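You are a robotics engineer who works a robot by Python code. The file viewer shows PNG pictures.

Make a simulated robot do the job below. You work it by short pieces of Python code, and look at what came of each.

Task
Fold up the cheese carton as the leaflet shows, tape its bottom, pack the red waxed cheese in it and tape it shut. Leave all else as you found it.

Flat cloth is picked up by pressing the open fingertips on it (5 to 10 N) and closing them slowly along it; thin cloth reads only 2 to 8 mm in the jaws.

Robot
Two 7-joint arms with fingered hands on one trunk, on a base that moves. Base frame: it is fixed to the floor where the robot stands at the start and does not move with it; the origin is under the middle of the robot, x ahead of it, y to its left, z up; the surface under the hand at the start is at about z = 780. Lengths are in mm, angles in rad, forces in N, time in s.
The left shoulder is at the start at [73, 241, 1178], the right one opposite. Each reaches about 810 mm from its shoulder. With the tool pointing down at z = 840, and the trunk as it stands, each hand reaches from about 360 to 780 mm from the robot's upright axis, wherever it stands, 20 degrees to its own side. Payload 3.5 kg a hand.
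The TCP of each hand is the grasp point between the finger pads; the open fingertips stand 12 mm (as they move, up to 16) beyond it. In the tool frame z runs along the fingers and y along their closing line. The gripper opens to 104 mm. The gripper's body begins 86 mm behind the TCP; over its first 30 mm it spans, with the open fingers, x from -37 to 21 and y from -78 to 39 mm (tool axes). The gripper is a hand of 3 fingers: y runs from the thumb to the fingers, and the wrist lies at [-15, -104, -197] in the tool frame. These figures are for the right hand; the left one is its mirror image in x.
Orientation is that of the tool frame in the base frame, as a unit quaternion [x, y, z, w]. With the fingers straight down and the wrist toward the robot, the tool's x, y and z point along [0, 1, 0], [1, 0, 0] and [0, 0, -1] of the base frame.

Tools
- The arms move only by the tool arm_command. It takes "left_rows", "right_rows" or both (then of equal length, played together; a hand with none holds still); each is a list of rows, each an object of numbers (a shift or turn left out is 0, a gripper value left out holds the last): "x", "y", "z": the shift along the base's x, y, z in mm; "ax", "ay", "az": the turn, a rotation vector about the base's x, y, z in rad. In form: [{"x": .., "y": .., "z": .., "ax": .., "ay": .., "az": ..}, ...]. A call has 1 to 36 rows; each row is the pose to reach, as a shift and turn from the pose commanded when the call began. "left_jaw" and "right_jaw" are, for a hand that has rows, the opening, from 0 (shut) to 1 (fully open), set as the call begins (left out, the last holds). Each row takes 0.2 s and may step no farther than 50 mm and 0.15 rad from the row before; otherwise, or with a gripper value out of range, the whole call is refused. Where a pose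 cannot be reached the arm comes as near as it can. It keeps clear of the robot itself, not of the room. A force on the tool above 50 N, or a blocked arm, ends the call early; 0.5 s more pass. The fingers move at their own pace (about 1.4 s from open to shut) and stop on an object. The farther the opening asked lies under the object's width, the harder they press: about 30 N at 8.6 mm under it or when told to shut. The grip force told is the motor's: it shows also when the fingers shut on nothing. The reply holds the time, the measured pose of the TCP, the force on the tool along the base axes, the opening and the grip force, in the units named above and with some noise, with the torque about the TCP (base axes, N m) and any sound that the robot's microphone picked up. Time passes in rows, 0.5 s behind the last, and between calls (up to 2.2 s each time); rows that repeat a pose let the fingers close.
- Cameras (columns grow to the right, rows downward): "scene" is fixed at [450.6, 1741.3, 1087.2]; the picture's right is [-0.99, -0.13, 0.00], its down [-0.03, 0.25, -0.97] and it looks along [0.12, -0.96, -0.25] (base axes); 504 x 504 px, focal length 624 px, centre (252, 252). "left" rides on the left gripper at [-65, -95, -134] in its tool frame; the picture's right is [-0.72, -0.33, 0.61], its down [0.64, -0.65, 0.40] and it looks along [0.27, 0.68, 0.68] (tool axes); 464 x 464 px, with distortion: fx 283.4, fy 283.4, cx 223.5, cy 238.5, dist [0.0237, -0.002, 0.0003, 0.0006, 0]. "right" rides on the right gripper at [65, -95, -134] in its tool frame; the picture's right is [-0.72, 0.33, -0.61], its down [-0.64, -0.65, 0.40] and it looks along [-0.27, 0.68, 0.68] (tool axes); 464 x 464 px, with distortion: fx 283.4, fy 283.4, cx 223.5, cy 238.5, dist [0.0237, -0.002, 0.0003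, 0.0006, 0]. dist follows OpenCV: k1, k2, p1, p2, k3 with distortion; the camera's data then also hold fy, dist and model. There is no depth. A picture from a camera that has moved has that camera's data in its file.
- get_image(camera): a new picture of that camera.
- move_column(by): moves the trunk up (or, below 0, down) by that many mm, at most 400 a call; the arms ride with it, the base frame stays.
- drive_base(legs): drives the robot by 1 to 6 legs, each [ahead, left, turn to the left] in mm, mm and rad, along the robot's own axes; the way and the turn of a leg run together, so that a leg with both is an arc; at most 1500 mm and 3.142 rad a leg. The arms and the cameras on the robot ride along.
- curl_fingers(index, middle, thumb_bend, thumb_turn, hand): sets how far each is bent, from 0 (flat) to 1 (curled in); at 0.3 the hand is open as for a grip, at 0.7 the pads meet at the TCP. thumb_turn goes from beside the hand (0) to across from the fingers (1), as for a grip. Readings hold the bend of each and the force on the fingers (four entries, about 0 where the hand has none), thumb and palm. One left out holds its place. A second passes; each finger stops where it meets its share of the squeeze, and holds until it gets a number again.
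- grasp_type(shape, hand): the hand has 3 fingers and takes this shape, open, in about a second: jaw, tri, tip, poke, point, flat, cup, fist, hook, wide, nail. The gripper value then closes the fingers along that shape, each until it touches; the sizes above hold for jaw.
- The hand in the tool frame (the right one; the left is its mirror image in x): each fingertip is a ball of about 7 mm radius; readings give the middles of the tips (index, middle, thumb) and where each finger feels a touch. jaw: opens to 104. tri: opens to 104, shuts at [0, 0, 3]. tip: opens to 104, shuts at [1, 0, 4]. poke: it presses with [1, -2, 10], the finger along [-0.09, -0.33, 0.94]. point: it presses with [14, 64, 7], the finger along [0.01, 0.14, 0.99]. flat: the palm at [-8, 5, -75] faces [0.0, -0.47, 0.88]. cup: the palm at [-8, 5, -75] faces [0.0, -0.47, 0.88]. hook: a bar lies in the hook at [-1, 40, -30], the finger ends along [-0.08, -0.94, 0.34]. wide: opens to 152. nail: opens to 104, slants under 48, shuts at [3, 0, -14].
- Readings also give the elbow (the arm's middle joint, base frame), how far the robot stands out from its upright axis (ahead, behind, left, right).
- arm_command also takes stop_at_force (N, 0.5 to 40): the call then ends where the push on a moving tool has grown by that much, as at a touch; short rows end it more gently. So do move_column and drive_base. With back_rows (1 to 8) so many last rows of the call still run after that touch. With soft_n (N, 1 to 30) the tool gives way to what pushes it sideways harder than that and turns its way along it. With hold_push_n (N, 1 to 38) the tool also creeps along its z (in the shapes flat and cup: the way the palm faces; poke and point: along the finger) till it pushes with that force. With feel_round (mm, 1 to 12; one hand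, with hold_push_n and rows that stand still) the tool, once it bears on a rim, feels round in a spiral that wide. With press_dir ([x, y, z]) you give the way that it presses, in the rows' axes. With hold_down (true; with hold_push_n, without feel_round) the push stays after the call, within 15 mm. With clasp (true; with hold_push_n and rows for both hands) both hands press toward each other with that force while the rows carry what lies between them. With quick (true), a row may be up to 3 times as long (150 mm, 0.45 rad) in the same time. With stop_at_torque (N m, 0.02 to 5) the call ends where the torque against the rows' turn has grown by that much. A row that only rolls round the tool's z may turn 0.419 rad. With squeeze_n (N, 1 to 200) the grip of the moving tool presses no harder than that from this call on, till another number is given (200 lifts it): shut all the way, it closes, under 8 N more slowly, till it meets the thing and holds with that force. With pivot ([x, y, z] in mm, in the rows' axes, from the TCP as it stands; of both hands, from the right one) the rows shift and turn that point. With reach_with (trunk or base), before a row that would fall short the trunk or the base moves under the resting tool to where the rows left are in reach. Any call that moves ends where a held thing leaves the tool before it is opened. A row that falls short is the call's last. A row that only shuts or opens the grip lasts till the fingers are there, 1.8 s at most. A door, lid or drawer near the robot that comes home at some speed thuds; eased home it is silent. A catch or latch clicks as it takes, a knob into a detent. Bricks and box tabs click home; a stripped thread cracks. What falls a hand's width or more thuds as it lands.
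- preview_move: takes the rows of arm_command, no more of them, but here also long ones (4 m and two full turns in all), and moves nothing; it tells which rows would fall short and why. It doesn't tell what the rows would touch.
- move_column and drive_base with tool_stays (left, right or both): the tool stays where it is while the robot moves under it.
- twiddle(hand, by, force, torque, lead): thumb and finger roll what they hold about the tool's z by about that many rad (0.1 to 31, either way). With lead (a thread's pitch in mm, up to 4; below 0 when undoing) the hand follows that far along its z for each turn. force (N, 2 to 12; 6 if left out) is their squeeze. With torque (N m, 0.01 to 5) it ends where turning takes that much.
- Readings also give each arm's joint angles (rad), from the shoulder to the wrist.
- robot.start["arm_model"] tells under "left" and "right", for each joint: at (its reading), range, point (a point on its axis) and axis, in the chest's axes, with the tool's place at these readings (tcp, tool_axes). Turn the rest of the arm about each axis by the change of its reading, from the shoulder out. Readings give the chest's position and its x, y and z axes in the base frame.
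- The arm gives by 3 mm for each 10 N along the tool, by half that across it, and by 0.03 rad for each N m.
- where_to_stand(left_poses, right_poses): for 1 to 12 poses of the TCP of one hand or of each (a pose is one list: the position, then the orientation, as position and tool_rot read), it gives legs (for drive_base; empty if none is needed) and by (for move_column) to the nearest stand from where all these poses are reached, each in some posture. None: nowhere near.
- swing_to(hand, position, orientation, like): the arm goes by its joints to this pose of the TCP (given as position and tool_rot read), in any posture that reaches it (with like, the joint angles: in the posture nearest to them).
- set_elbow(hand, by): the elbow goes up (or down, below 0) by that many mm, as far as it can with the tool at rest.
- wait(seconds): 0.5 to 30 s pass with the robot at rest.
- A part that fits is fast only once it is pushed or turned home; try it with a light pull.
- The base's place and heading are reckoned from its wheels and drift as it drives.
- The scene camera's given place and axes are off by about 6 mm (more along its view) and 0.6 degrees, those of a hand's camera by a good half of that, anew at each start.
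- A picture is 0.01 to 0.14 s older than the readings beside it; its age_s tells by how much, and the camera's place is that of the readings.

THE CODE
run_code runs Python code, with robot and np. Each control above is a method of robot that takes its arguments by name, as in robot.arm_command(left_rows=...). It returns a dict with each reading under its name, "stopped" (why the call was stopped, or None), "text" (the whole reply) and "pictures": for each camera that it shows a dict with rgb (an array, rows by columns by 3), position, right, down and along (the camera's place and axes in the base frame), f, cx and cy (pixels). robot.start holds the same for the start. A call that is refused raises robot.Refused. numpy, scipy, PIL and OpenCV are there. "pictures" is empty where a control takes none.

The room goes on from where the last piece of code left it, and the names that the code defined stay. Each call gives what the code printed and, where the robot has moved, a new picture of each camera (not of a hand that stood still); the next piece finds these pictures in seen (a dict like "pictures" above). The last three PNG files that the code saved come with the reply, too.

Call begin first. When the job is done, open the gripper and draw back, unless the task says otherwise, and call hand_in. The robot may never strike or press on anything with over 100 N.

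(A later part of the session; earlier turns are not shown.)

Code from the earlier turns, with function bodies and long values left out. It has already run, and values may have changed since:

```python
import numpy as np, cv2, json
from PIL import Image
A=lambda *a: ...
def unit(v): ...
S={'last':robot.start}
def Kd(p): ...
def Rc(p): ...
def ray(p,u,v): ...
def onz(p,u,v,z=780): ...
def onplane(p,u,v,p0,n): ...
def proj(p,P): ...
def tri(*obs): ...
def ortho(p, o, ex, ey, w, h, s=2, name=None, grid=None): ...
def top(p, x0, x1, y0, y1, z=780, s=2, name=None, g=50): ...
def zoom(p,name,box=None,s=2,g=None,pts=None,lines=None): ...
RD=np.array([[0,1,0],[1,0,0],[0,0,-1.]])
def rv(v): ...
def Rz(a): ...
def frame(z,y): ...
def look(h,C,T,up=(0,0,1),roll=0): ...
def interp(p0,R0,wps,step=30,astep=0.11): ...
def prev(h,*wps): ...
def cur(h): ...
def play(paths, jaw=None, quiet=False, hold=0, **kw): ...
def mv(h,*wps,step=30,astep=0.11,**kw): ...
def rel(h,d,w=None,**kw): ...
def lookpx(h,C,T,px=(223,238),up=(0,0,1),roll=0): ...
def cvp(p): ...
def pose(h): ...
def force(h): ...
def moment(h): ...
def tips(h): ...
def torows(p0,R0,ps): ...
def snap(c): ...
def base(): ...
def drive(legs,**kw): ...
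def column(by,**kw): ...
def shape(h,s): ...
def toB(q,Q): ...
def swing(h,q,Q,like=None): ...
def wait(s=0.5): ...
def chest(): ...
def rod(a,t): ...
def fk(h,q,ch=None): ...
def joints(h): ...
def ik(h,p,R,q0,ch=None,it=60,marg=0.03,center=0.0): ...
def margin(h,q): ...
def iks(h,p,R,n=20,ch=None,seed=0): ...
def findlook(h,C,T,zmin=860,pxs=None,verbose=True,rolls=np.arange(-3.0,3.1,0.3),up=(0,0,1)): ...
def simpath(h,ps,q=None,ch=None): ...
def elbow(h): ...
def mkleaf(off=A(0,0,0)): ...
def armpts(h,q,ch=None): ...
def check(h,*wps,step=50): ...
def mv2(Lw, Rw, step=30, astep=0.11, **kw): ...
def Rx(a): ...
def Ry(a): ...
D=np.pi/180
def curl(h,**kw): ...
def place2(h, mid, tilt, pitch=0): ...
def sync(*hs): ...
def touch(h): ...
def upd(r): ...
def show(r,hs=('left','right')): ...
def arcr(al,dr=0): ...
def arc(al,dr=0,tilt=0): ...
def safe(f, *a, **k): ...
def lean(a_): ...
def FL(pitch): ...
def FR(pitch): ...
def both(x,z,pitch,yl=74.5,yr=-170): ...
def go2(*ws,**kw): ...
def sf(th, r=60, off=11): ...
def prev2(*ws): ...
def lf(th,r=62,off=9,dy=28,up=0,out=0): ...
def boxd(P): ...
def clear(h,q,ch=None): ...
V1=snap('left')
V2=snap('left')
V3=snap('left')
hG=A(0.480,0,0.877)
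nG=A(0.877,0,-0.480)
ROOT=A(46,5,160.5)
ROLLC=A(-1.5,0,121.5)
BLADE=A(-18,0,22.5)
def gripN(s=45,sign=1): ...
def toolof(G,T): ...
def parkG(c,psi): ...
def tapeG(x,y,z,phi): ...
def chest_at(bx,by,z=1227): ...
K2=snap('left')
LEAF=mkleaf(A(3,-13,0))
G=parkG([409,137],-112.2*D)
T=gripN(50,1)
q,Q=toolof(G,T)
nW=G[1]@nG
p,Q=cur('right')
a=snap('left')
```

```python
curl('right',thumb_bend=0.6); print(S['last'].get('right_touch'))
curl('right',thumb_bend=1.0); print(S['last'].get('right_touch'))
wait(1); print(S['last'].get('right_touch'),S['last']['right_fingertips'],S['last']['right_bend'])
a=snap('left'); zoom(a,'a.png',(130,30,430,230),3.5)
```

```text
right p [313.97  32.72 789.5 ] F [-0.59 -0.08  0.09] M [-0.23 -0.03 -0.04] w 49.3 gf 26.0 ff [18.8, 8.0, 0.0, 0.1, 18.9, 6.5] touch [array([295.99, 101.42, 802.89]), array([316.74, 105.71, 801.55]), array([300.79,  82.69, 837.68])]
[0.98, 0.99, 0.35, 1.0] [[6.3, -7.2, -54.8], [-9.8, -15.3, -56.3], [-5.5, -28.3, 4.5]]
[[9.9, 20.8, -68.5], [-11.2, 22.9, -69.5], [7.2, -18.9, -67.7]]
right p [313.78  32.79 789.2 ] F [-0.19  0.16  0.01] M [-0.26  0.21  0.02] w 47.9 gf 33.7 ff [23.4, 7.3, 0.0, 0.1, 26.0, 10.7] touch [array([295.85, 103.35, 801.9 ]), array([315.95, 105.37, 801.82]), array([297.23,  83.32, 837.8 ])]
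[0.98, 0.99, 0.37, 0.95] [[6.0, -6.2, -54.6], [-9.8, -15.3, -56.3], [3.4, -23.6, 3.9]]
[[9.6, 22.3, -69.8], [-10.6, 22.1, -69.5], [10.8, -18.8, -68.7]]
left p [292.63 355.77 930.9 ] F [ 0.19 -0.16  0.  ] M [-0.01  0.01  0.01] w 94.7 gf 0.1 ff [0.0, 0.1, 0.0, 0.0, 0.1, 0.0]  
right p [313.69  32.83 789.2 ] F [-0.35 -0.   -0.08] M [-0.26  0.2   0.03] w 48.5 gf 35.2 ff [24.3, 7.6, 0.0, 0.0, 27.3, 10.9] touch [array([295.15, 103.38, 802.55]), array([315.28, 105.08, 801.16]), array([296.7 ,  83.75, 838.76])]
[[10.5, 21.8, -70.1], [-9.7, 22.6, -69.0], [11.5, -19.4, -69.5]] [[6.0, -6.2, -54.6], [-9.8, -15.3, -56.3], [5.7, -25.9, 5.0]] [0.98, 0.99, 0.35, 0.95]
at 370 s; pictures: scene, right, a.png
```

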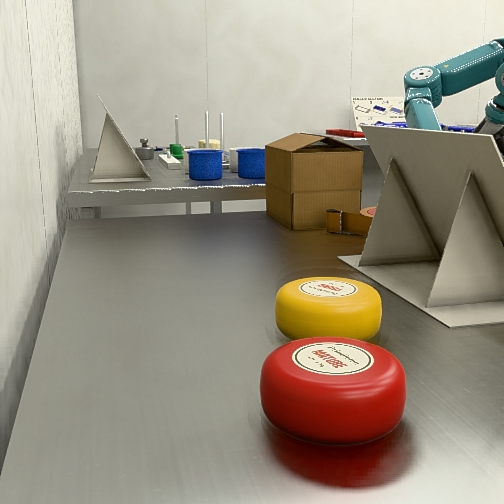

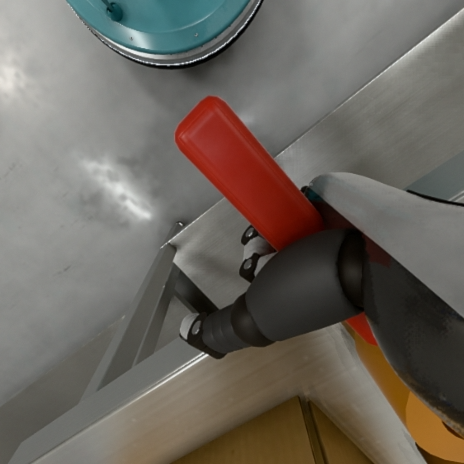

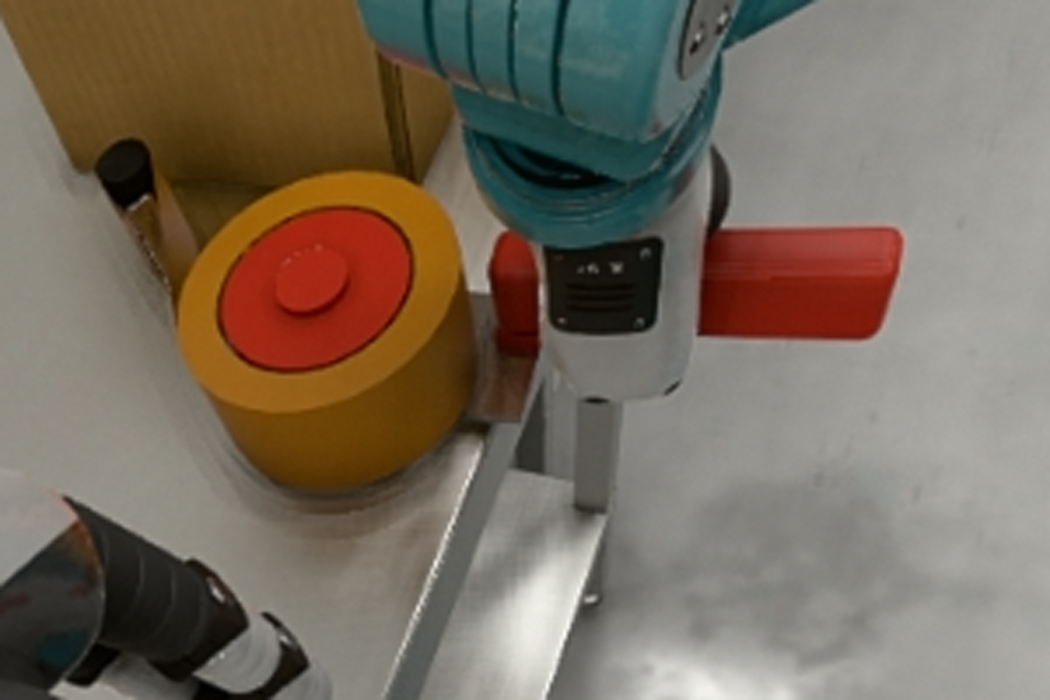

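```python
sync(); r=rel('right',[0,0,25],step=3,hold=3); print(S['last'].get('right_touch'))
J0=snap('right'); a=snap('left'); zoom(a,'a.png',(130,0,430,230),3.5,g=20)
r=rel('right',[0,0,60],step=8,hold=3); print(S['last'].get('right_touch'))
```

```text
right p [313.11  33.27 814.2 ] F [-0.22 -0.13 -4.02] M [-0.32  0.41  0.01] w 48.4 gf 36.7 ff [24.1, 10.3, 0.0, 0.1, 27.9, 10.8] touch [array([294.77, 103.6 , 827.34]), array([314.63, 104.16, 826.6 ]), array([296.99,  84.51, 863.34])]
[[10.2, 22.2, -69.7], [-9.6, 21.9, -67.9], [10.5, -18.6, -69.6]]
right p [313.82  32.88 875.2 ] F [ 0.08  0.02 -3.93] M [-0.35  0.36  0.02] w 48.4 gf 36.5 ff [24.0, 10.7, 0.0, 0.0, 27.6, 10.6] touch [array([295.9 , 103.11, 888.83]), array([315.4 , 104.18, 887.92]), array([296.99,  83.25, 923.92])]
[[9.8, 21.7, -69.8], [-9.7, 21.8, -68.4], [11.3, -18.6, -68.7]]
at 378 s; pictures: scene, right, a.png
```

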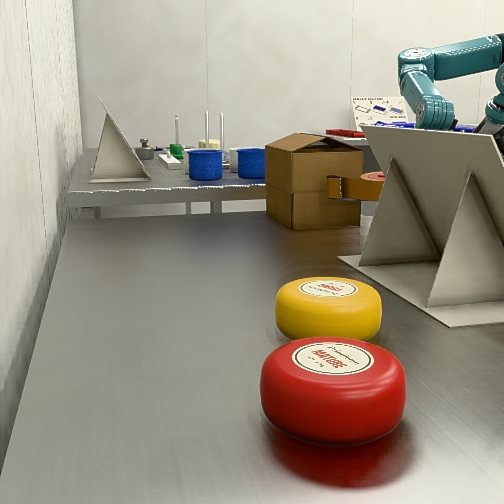

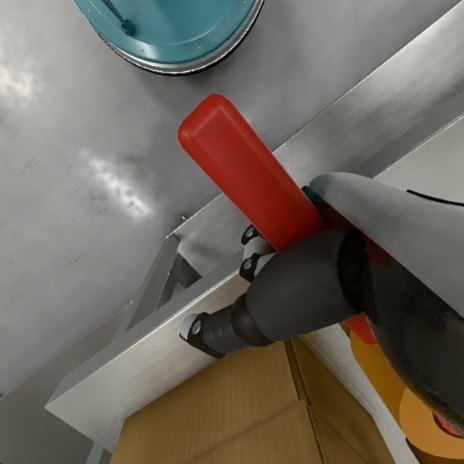

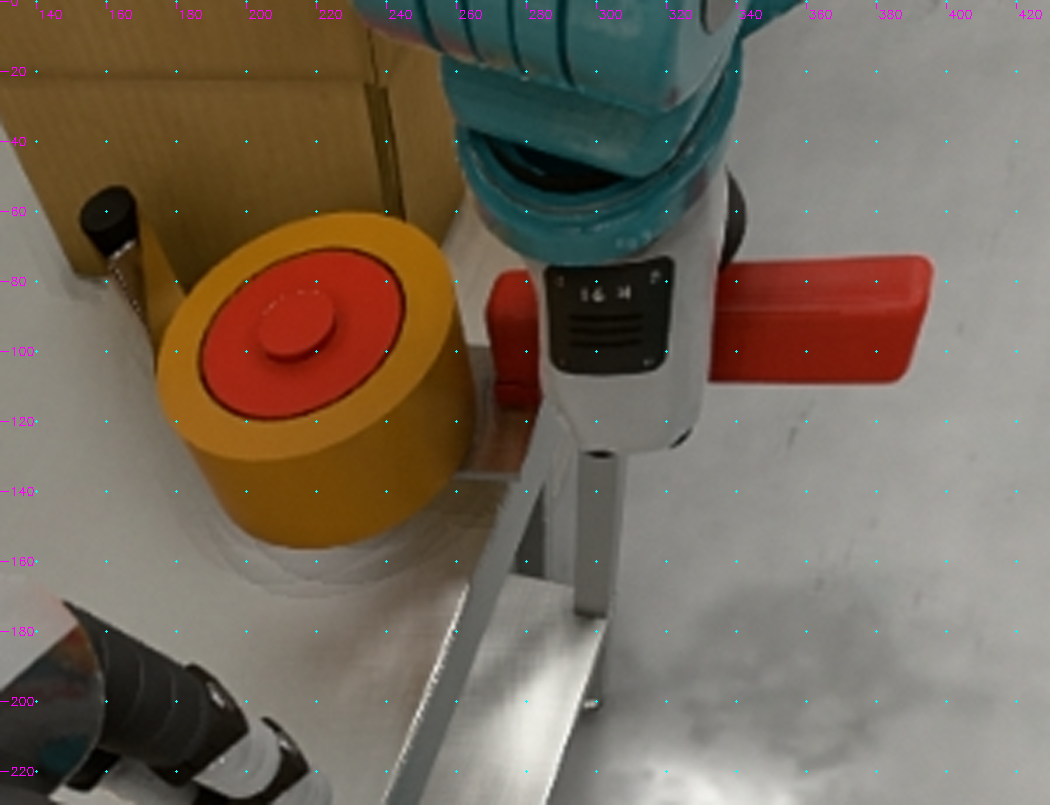

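```python
def gunpts(G):
    P=[A(0,s,0) for s in(-25,25)]+[ROLLC+A(54*np.cos(t),s,54*np.sin(t)) for t in np.arange(0,6.28,0.5) for s in(-28,28)]+[ROOT+hG*k for k in(0,60,125)]
    return G[0]+np.array(P)@G[1].T
def gunof(p,R,T): Rg=R@T[1].T; return p-Rg@T[0],Rg
def gcheck(*Gs,T=None):
    T=TG if T is None else T
    ps=interp(*cur('right'),[toolof(g,T) for g in Gs],30,0.1); P=np.vstack([gunpts(gunof(p,R,T)) for p,R in ps])
    print('gun clear box',round(boxd(P).min()),'leaf',round(LEAF.query(P)[0].min()),'zmin',round(P[:,2].min()))
    check('right',*[toolof(g,T) for g in Gs])
TG=T
g0=gunof(*cur('right'),TG)
g1=(g0[0]+A(0,0,230),g0[1]); g2=tapeG(470,-20,1060,0)
gcheck(g1,g2)
```

```text
gun clear box 48 leaf 124 zmin 885
right maxerr 0.0 0.0 margin 0.26 clear leaf/table [214 129  94] q [ 1.42  0.84 -1.04  2.02  0.58 -0.93  2.02] elbow [ 159.83 -236.93 1181.97]
    every row is in reach
at 381 s; pictures: scene
```

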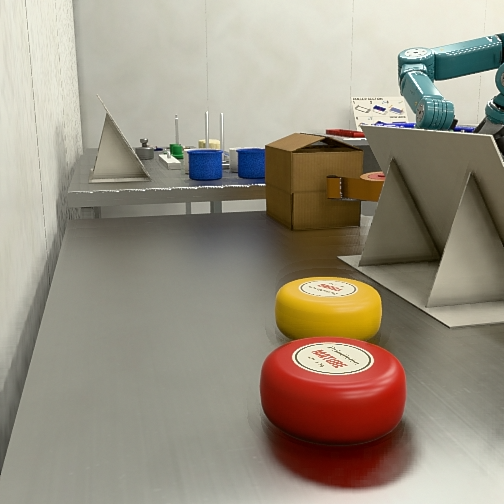

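```python
J1=snap('left'); JP1=pose('right')
mv('right',toolof((g0[0]+A(0,25,20),g0[1]),TG),toolof((g0[0]+A(0,25,230),g0[1]),TG),step=20,quiet=True)
mv('right',toolof(tapeG(470,-20,1080,0),TG),step=20,astep=0.08); print(S['last'].get('right_touch'))
for C in ([250,200,1120],[230,180,1080],[260,170,1050]):
    o=findlook('left',C,[450,-20,1150],zmin=880)
    if o: check('left',o)
```

```text
right p [ 480.54  103.09 1257.9 ] F [-0.18 -0.47 -4.  ] M [ 0.42 -0.09  0.  ] w 46.8 gf 30.5 ff [20.2, 8.7, 0.1, 0.1, 21.4, 10.0] touch [array([ 466.7 ,   44.54, 1301.79]), array([ 467.89,   38.12, 1281.58]), array([ 432.29,   64.1 , 1293.22])]
[[10.3, 22.3, -70.3], [-10.5, 21.5, -66.1], [12.0, -18.1, -68.0]]
1.96 [ 373.76  109.1  1032.67] [ 0.07 -0.64 -0.76] (230, 100) 0.3 [ 0.95  0.35 -1.02  1.86  0.66 -0.74  0.77]
2.03 [ 394.14  129.47 1046.14] [ 0.27 -0.48 -0.84] (230, 100) 0.6 [ 1.04  0.36 -1.07  1.91  0.51 -0.86  0.72]
2.04 [ 350.74   87.58 1028.25] [-0.1  -0.78 -0.62] (230, 100) -0.0 [ 0.87  0.32 -1.    1.82  0.82 -0.62  0.82]
left maxerr 0.0 0.0 margin 0.55 clear leaf/table [113 193 122] q [ 0.94  0.34 -1.01  1.86  0.66 -0.74  0.77] elbow [ 172.15  531.5  1040.01]
    every row is in reach
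2.48 [ 369.3    94.48 1013.02] [ 0.2  -0.7  -0.69] (230, 100) 0.3 [ 0.74  0.27 -0.97  1.88  0.31 -0.65  0.86]
2.51 [ 348.86   70.48 1008.7 ] [ 0.03 -0.84 -0.54] (230, 100) -0.0 [ 0.68  0.24 -0.95  1.8   0.52 -0.49  0.86]
2.55 [ 386.37  117.86 1026.21] [ 0.39 -0.52 -0.76] (230, 100) 0.6 [ 0.84  0.31 -1.04  1.96  0.14 -0.81  0.84]
left maxerr 0.0 0.0 margin 0.5 clear leaf/table [113 190 108] q [ 0.75  0.28 -0.98  1.88  0.31 -0.65  0.87] elbow [134.94 512.15 996.42]
    every row is in reach
2.59 [378.92  49.56 999.42] [ 0.03 -0.88 -0.47] (230, 100) -0.0 [ 0.78  0.2  -1.05  1.55  0.86 -0.19  0.54]
2.63 [ 400.1    72.93 1003.58] [ 0.23 -0.76 -0.61] (230, 100) 0.3 [ 0.73  0.19 -0.95  1.65  0.45 -0.37  0.63]
2.78 [ 417.11   96.62 1016.27] [ 0.43 -0.6  -0.68] (230, 100) 0.6 [ 0.76  0.22 -0.96  1.75  0.14 -0.53  0.68]
left maxerr 0.0 0.0 margin 0.58 clear leaf/table [112 183  63] q [ 0.75  0.18 -1.01  1.55  0.92 -0.21  0.45] elbow [138.59 484.04 994.  ]
    every row is in reach
at 396 s; pictures: scene, right
```

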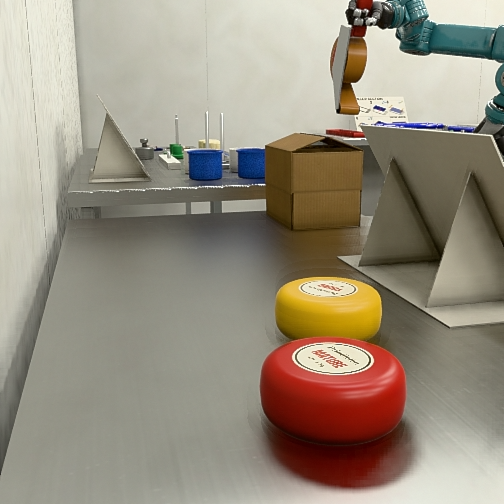

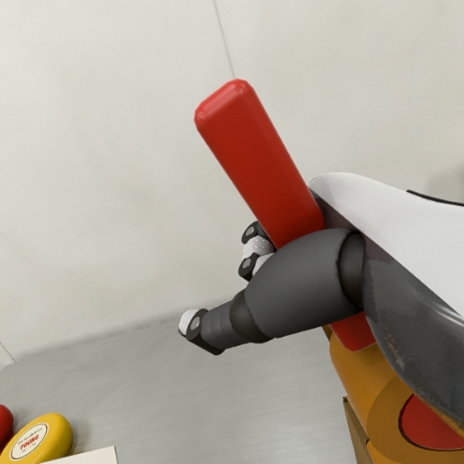

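```python
J2r=snap('right')
curl('right',index=1.0,middle=1.0,thumb_bend=1.0); print(S['last'].get('right_touch'))
o=findlook('left',[230,180,1080],[450,-20,1150],zmin=880,verbose=False)
mv('left',o,quiet=True); J2=snap('left'); JP2=pose('right'); J2r2=snap('right')
def gunlines(G):
    L=[]
    def circ(c,r,s,n=24):
        P=[G[0]+G[1]@(A(c)+A(r*np.cos(t),s,r*np.sin(t))) for t in np.linspace(0,2*np.pi,n+1)]; L.extend(zip(P[:-1],P[1:]))
    circ(ROLLC,54,25); circ(ROLLC,37.3,25); circ(ROLLC,54,-24); circ([0,0,0],12,25,12); circ([0,0,0],12,-25,12)
    W=lambda v:G[0]+G[1]@v
    C=[[W(ROOT*A(1,0,1)+hG*k+nG*a+A(0,s,0)) for a,s in((-9,HS1),(9,HS1),(9,HS0),(-9,HS0))] for k in(0,123)]
    for i in range(4): L.extend([(C[0][i],C[1][i]),(C[0][i],C[0][(i+1)%4]),(C[1][i],C[1][(i+1)%4])])
    L.append((W(BLADE+A(0,25,0)),W(BLADE-A(0,25,0))))
    return L
HS0,HS1=-16,21
zoom(J2,'a.png',None,2.2,lines=gunlines(gunof(*JP2,TG)),g=20)
zoom(K2,'b.png',(130,50,420,200),3.8,lines=gunlines(parkG([409,137],-112.2*D)))
```

```text
right p [ 480.98  103.13 1257.8 ] F [ 0.14 -0.13 -4.27] M [ 0.37 -0.04  0.01] w 47.8 gf 9.7 ff [5.5, 6.9, 0.1, 0.0, 0.8, 5.6] touch [array([ 465.94,   44.96, 1301.52]), array([ 450.14,   58.56, 1269.75]), array([ 431.23,   64.72, 1291.36])]
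[0.97, 0.95, 0.39, 0.99] [[4.8, -9.1, -52.2], [-10.0, -8.0, -50.8], [9.9, -34.4, 3.2]]
[[10.5, 21.0, -70.5], [-11.0, -5.7, -54.1], [10.8, -20.1, -67.5]]
at 402 s; pictures: scene, left, a.png, b.png
```

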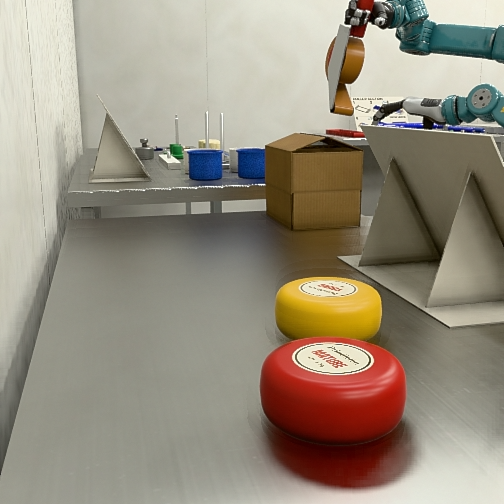

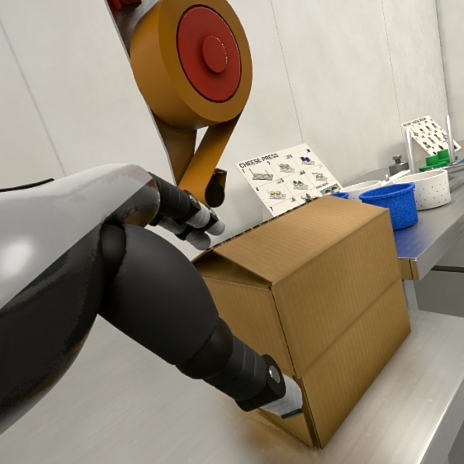

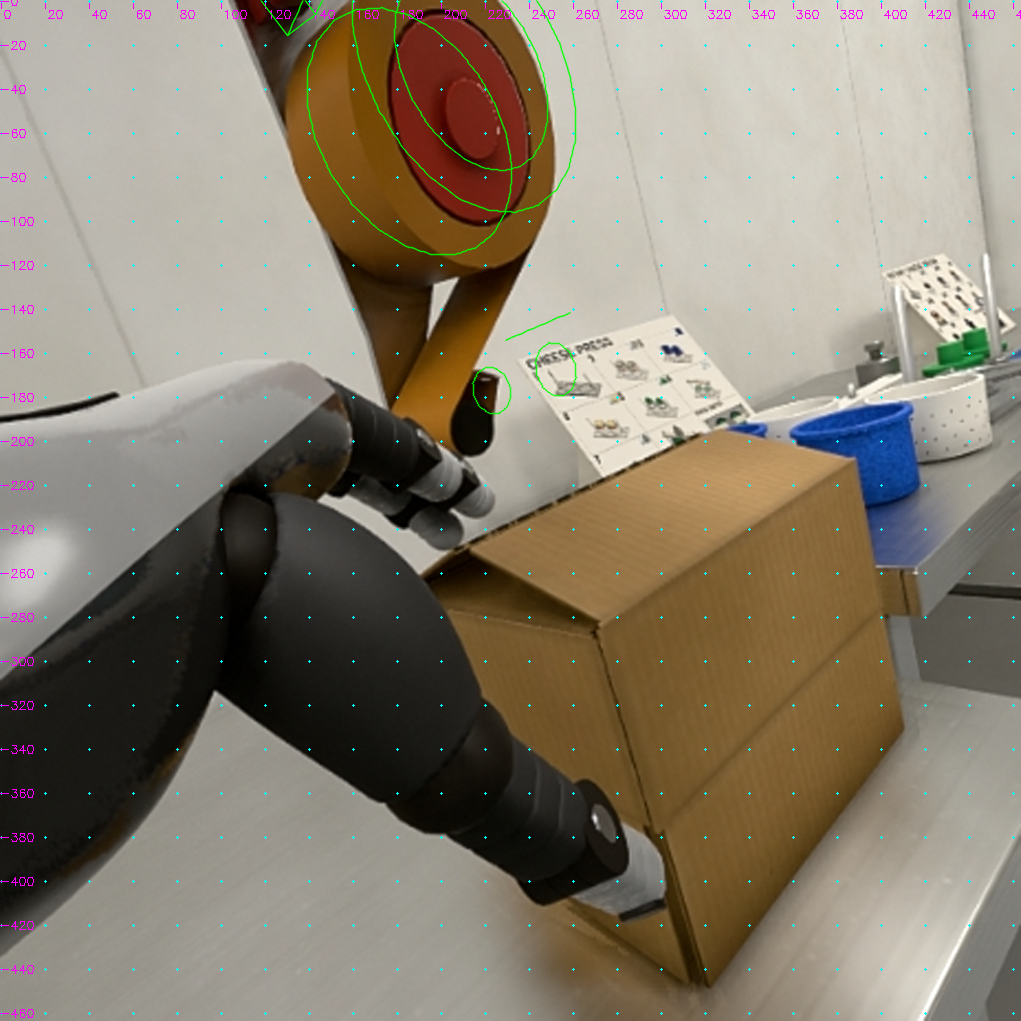

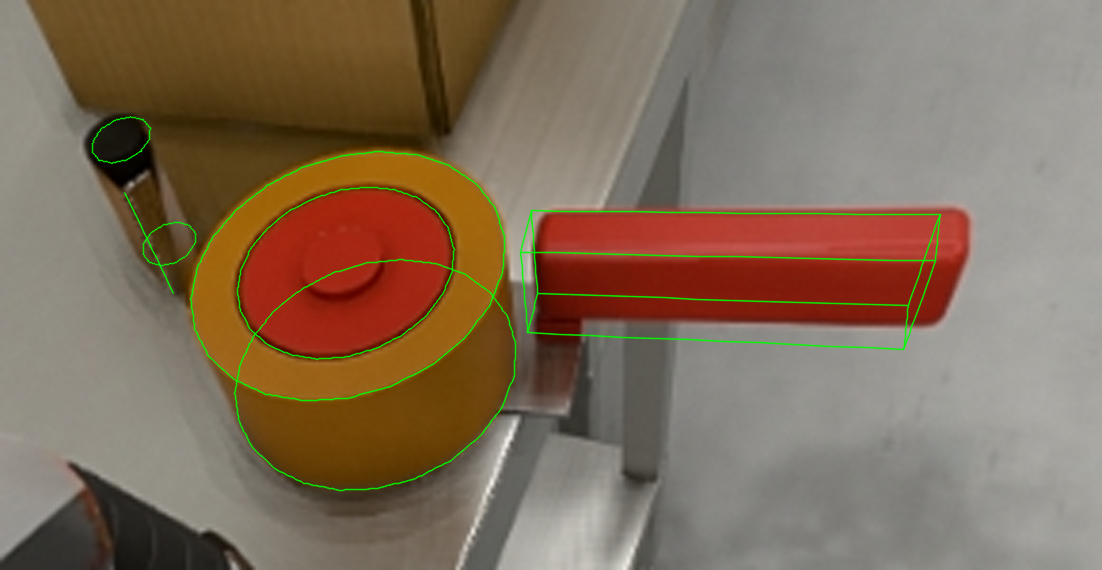

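```python
curl('right',thumb_bend=1.0); print(S['last'].get('right_touch'))
wait(0.5); print(S['last'].get('right_touch'))
J3r=snap('right'); J3=snap('left'); JP3=pose('right')
Image.fromarray(np.hstack([x['rgb'] for x in (J2r,J2r2,J3r)])).save('a.png')
```

```text
right p [ 480.98  103.13 1258.  ] F [ 0.22  0.05 -4.12] M [ 0.45 -0.12  0.03] w 28.4 gf 34.4 ff [25.8, 9.5, 0.0, 0.0, 24.3, 8.1] touch [array([ 465.57,   42.65, 1301.58]), array([ 449.77,   59.16, 1271.26]), array([ 434.3 ,   65.9 , 1290.43])]
[0.97, 0.95, 0.86, 0.98] [[4.0, -9.8, -53.2], [-8.6, -7.9, -50.5], [6.6, 11.9, -15.1]]
[[9.3, 21.9, -72.3], [-9.5, -5.8, -54.4], [10.5, -17.9, -64.7]]
left p [ 370.6    94.78 1013.1 ] F [0.11 0.01 0.04] M [ 0.   -0.02 -0.01] w 94.7 gf 0.0 ff [0.0, 0.0, 0.0, 0.0, 0.0, 0.0]  
right p [ 480.98  103.13 1257.9 ] F [-0.31 -0.2  -4.41] M [ 0.39 -0.1   0.  ] w 29.6 gf 33.6 ff [23.6, 9.5, 0.0, 0.0, 25.1, 8.3] touch [array([ 465.7 ,   42.87, 1302.73]), array([ 450.52,   59.7 , 1270.63]), array([ 433.72,   66.22, 1290.5 ])]
[[10.5, 22.2, -72.6], [-9.7, -5.5, -53.4], [10.8, -18.5, -64.8]]
at 407 s; pictures: scene, right, a.png
```

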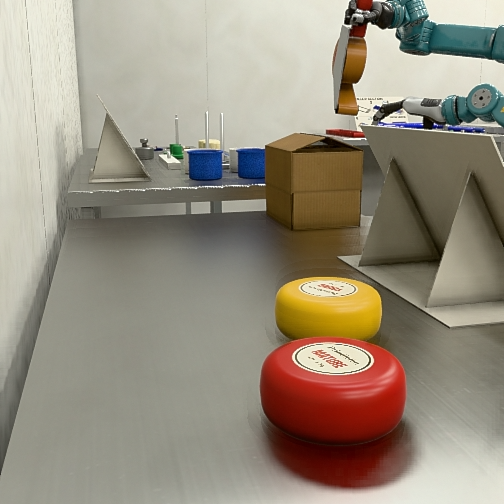

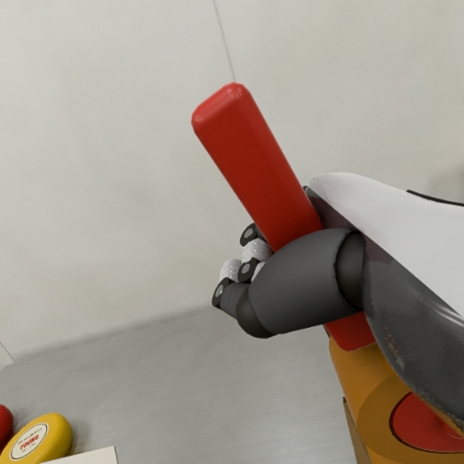

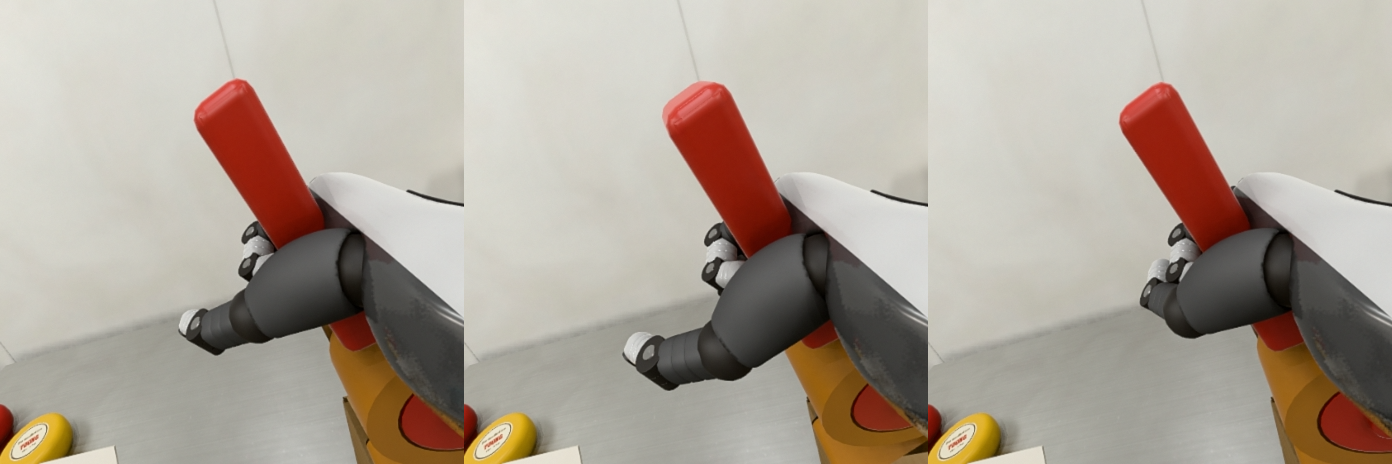

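```python
o=lookpx('left',[240,150,1080],[470,-20,1110],px=(300,140),roll=0.5); check('left',o); mv('left',o,quiet=True)
VW=[]
p0,Q0=cur('right'); c=A(470,-20,1150)
for a in (-35,0,15):
    R=Rz(a*D); mv('right',(c+R@(p0-c),R@Q0),astep=0.08,quiet=True,hold=1)
    VW.append((snap('left'),pose('right'),snap('right')))
mv('right',(p0,Q0),astep=0.08,quiet=True)
for i,v in enumerate(VW): zoom(v[0],f'v{i}.png',(180,0,420,260),3.6,g=10)
```

```text
left maxerr 0.0 0.0 margin 0.52 clear leaf/table [188 253 115] q [ 0.63  0.12 -0.88  1.93 -0.19 -0.86  0.87] elbow [112.52 467.3  973.12]
    every row is in reach
at 420 s; pictures: scene, left, v0.png, v1.png, v2.png
```

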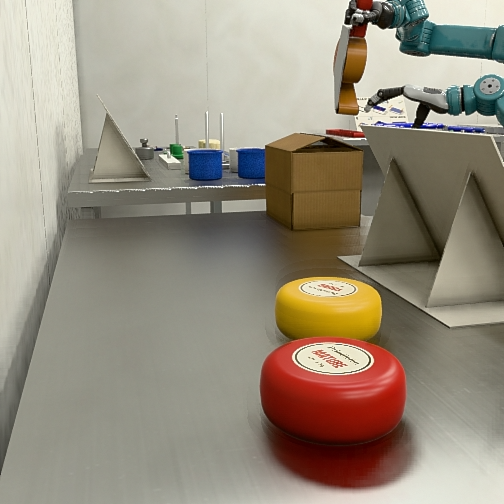

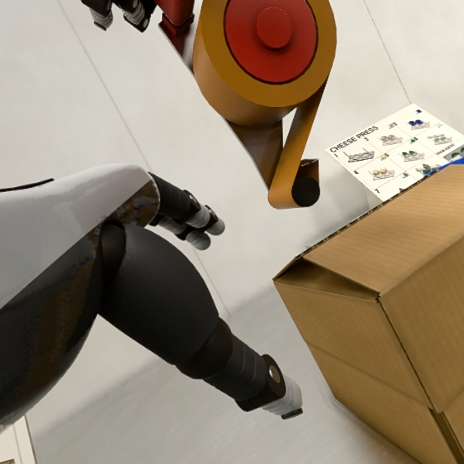

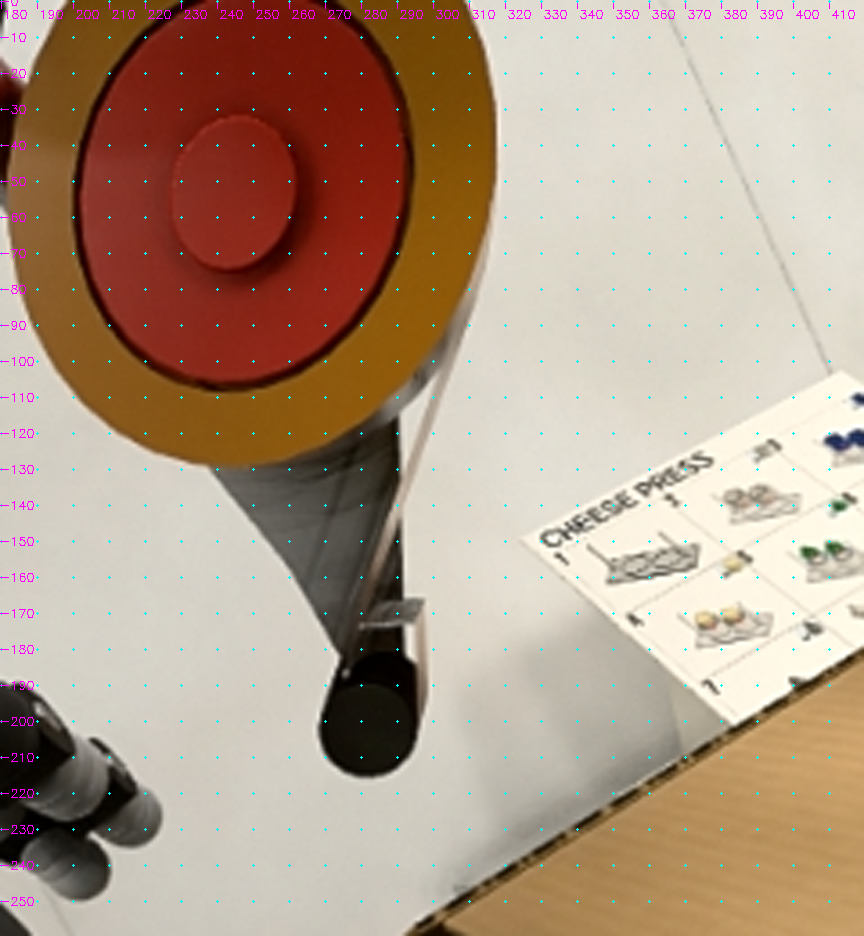

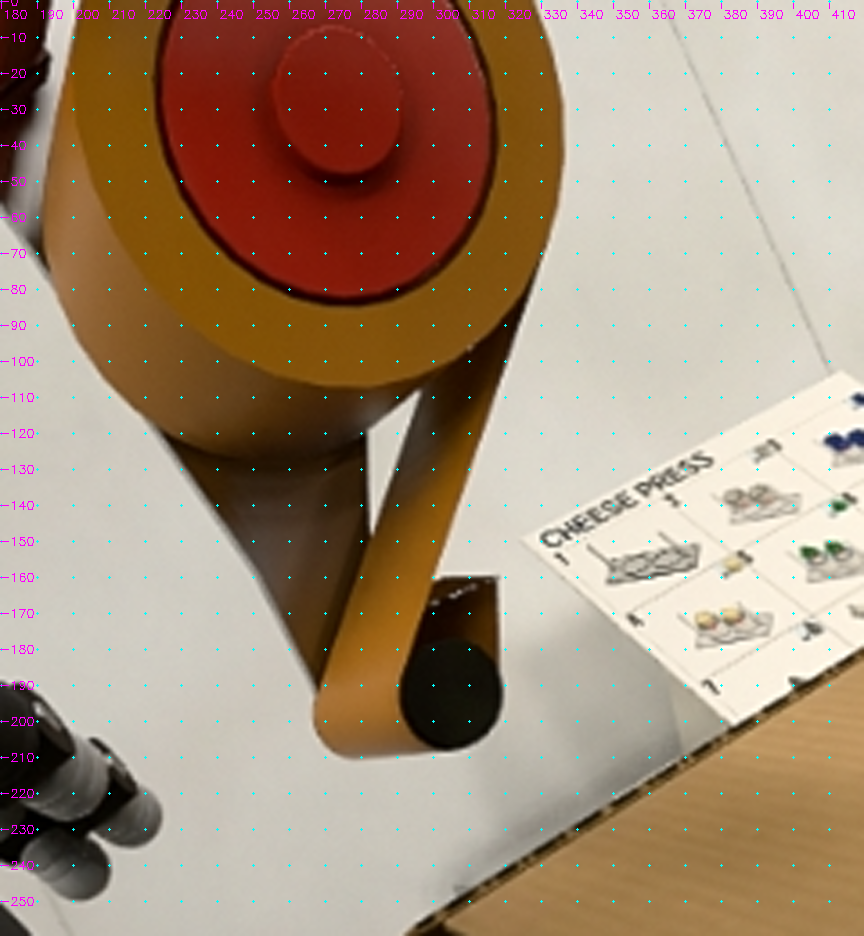

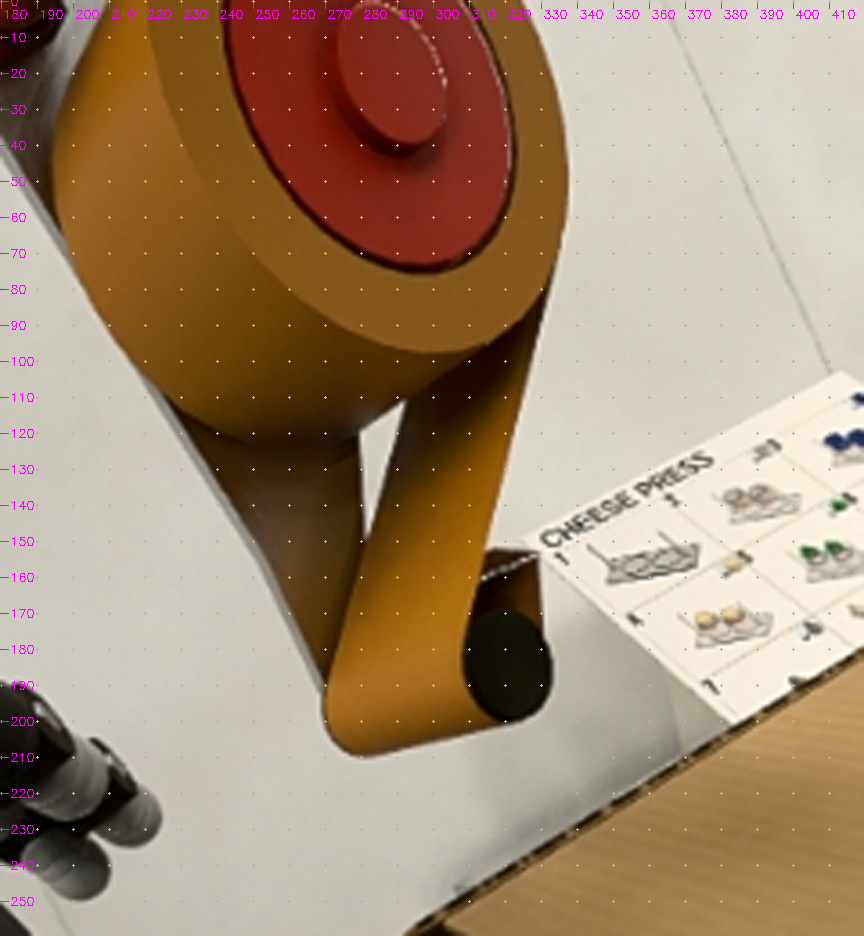

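```python
from scipy.optimize import least_squares
def redmask(p):
    im=p['rgb'].astype(float); return (im[...,0]>2.3*im[...,1])&(im[...,0]>55)&(im[...,0]>2.3*im[...,2])
def hubpts(p,guess):
    m=redmask(p).astype(np.uint8); m=cv2.morphologyEx(m,cv2.MORPH_OPEN,np.ones((3,3),np.uint8))
    n,lab,st,ce=cv2.connectedComponentsWithStats(m); 
    k=min([i for i in range(1,n) if st[i,4]>150],key=lambda i:np.linalg.norm(ce[i]-A(guess)))
    cs,_=cv2.findContours((lab==k).astype(np.uint8),cv2.RETR_EXTERNAL,cv2.CHAIN_APPROX_NONE); c=max(cs,key=len)
    hull=cv2.convexHull(c); c=c[:,0].astype(float)
    keep=[cv2.pointPolygonTest(hull,(float(u),float(v)),True)<1.2 and 1<u<462 and 1<v<462 for u,v in c]
    c=c[keep]; d=c-ce[k]; return (c+0.5*d/np.linalg.norm(d,axis=1)[:,None])[::3]
def rays(p,uv):
    K,d=Kd(p); x=cv2.undistortPoints(np.array(uv,float).reshape(-1,1,2),K,d)[:,0]; v=np.c_[x,np.ones(len(x))]@Rc(p).T
    return A(p['position']),v/np.linalg.norm(v,axis=1)[:,None]
def circres(p,uv,G,c,s):
    o,v=rays(p,uv); o=G[1].T@(o-G[0]); v=v@G[1]; X=o+v*((s-o[1])/v[:,1])[:,None]
    return np.hypot(X[:,0]-c[0],X[:,2]-c[2])
Gh=parkG([778.5,61],0)
for v in (V1,V2,V3): 
    rr=circres(v,hubpts(v,proj(v,[778.5,61,834])[0]),Gh,ROLLC,25); print(rr.mean(),rr.std())
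RHUB=37.0
def fitgun(views,T0):
    # views: (picture, tool pose, roller cap pixel or None)
    obs=[(p,tp,hubpts(p,proj(p,(lambda G:G[0]+G[1]@(ROLLC+A(0,25,0)))(gunof(*tp,T0)))[0]),rc) for p,tp,rc in views]
    mk=lambda x:(T0[0]+x[:3],rv(x[3:6])@T0[1])
    def f(x):
        out=[]
        for p,tp,uv,rc in obs:
            G=gunof(*tp,mk(x)); out.append((circres(p,uv,G,ROLLC,25)-RHUB)*np.sqrt(12/len(uv)))
            if rc is not None: out.append(proj(p,G[0]+G[1]@A(0,25.5,0))[0]-A(rc))
        return np.concatenate(out)
    s=least_squares(f,np.zeros(6),x_scale=[1,1,1,.01,.01,.01],loss='soft_l1'); print('rms',np.sqrt(np.mean(s.fun**2)).round(2),'change',s.x[:3],s.x[3:]/D)
    return mk(s.x)
```

```text
37.65627925687192 0.8324091782187732
37.705399395916885 0.9592951002954868
37.33633571825175 0.5754931198583253
at 420 s; pictures: none, as the robot has not moved
```

```python
TG=fitgun([(VW[0][0],VW[0][1],(282,202.3)),(VW[1][0],VW[1][1],(305.2,192.7)),(VW[2][0],VW[2][1],(321,184.7))],TG)
G=gunof(*pose('right'),TG); print(G[0],G[1]); print('tool in gun',TG[0])
HS0,HS1=-7,25
Image.fromarray(np.hstack([zoom(v[0],None,(180,0,350,230),2.4,lines=gunlines(gunof(*v[1],TG))) for v in VW])).save('a.png')
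zoom(VW[1][2],'b.png',(150,50,464,464),2.4,lines=gunlines(gunof(*VW[1][1],TG)))
```

```text
rms 0.52 change [  3.12 -12.12 -14.11] [ 4.4  13.29  2.78]
[ 466.75   19.75 1069.26] [[ 0.05 -1.   -0.08]
 [ 0.97  0.06 -0.23]
 [ 0.23 -0.07  0.97]]
tool in gun [125.35 -24.07 161.66]
at 420 s; pictures: a.png, b.png
```

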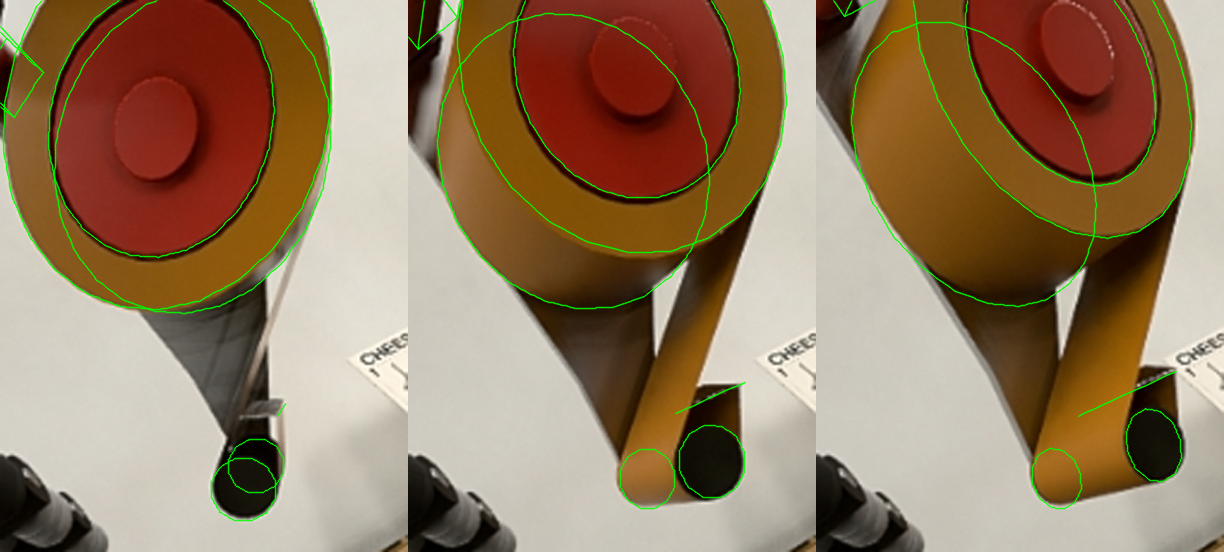

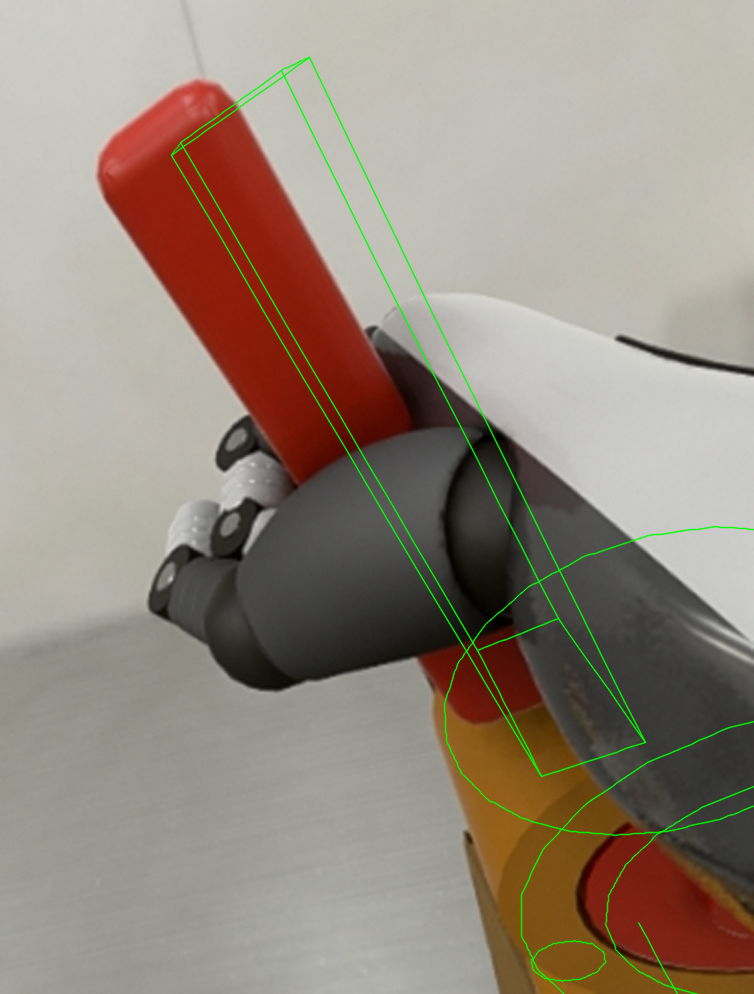

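```python
RHUB=37.3
def handle_axis(p):
    m=redmask(p); m[225:,:]=False; m=cv2.morphologyEx(m.astype(np.uint8),cv2.MORPH_OPEN,np.ones((3,3),np.uint8))
    out=[]
    for v in (140,170,200):
        u=np.nonzero(m[v])[0]; out.append((u.min()+u.max())/2 if len(u) else np.nan)
    vs=np.nonzero(m.any(1))[0]
    return A(out+[vs.min()])
sync(); G=gunof(*pose('right'),TG); rc=G[0]+G[1]@ROLLC; print(rc)
QP=frame([0.45,-0.89,0],[0,0,1]); tgt=rc+A(0,54+12,-3)
w=[(A(380,150,1100),QP),(tgt+A(0,30,0),QP)]
check('left',*w)
mv('left',*w,jaw=0.0,squeeze_n=10,hold=3,quiet=True)
h0=handle_axis(snap('right')); print(h0)
r=rel('left',[0,-45,0],step=2,stop_at_force=2.5); show(r,['right']); print(handle_axis(snap('right'))-h0)
```

```text
[ 456.36   -9.09 1186.84]
left maxerr 0.0 0.0 margin 0.42 clear leaf/table [115 158 135] q [ 0.86  0.02 -0.72  1.31 -0.2   0.48  0.88] elbow [ 166.92  440.14 1020.05]
    every row is in reach
[234.5 253.5 272.5  86. ]
STOPPED: stopped in row 19 (left hand): the force on the tool changed by as much as was asked; the 
left p [ 457.25   54.96 1183.6 ] F [ 0.27  0.97 -0.1 ] M [-0.   -0.01 -0.03] w 0.0 gf 9.4 ff [0.0, 0.1, 0.1, 0.0, 0.1, 0.1]  
STOPPED: stopped in row 19 (left hand): the force on the tool changed by as much as was asked; the 
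right p [ 482.83  101.55 1256.7 ] F [ 1.02 -1.79 -4.8 ] M [ 0.35 -0.16  0.09] w 29.7 gf 24.2 ff [17.3, 7.2, 0.1, 0.0, 17.6, 7.0] touch [array([ 468.08,   41.93, 1302.18]), array([ 451.22,   56.28, 1270.08]), array([ 436.57,   63.48, 1288.75])]
[-13.5 -11.   -7.   10. ]
at 430 s; pictures: scene, left
```

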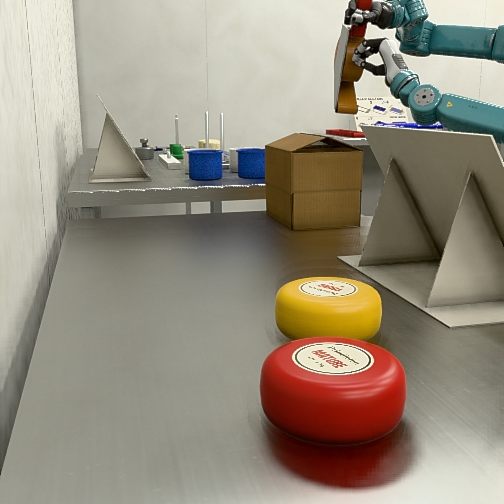

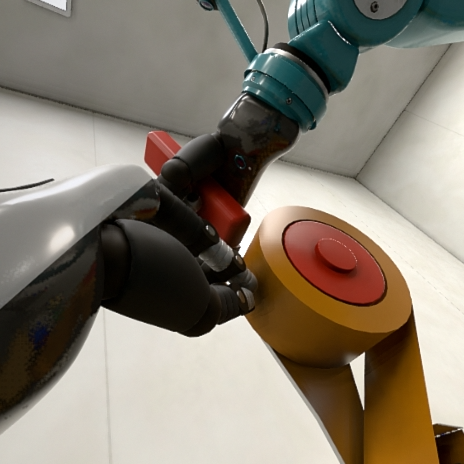

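```python
A1=snap('right')
r=rel('left',[0,20,0],step=3,hold=2); show(r,['right']); A2=snap('right'); print(handle_axis(A2)-h0, S['last']['right_touch'],S['last']['right_bend'])
Image.fromarray(np.hstack([x['rgb'] for x in (VW[1][2],A1,A2)])).save('a.png')
```

```text
left p [ 455.62   74.7  1183.1 ] F [-0.36  0.05  0.12] M [0.04 0.01 0.01] w 0.0 gf 10.2 ff [0.0, 0.1, 0.1, 0.1, 0.0, 0.1]  
right p [ 482.78  101.67 1256.7 ] F [ 0.27  0.23 -3.76] M [ 0.42 -0.13  0.  ] w 29.7 gf 25.3 ff [17.3, 8.8, 0.0, 0.0, 18.2, 7.0] touch [array([ 467.88,   41.84, 1301.19]), array([ 451.  ,   56.75, 1270.02]), array([ 436.46,   64.02, 1288.54])]
[-8.5 -6.5 -5.   6. ] [[10.2, 22.2, -72.0], [-10.0, -6.0, -55.4], [9.7, -17.6, -64.6]] [0.97, 0.96, 0.82, 0.97]
at 432 s; pictures: scene, left, a.png
```

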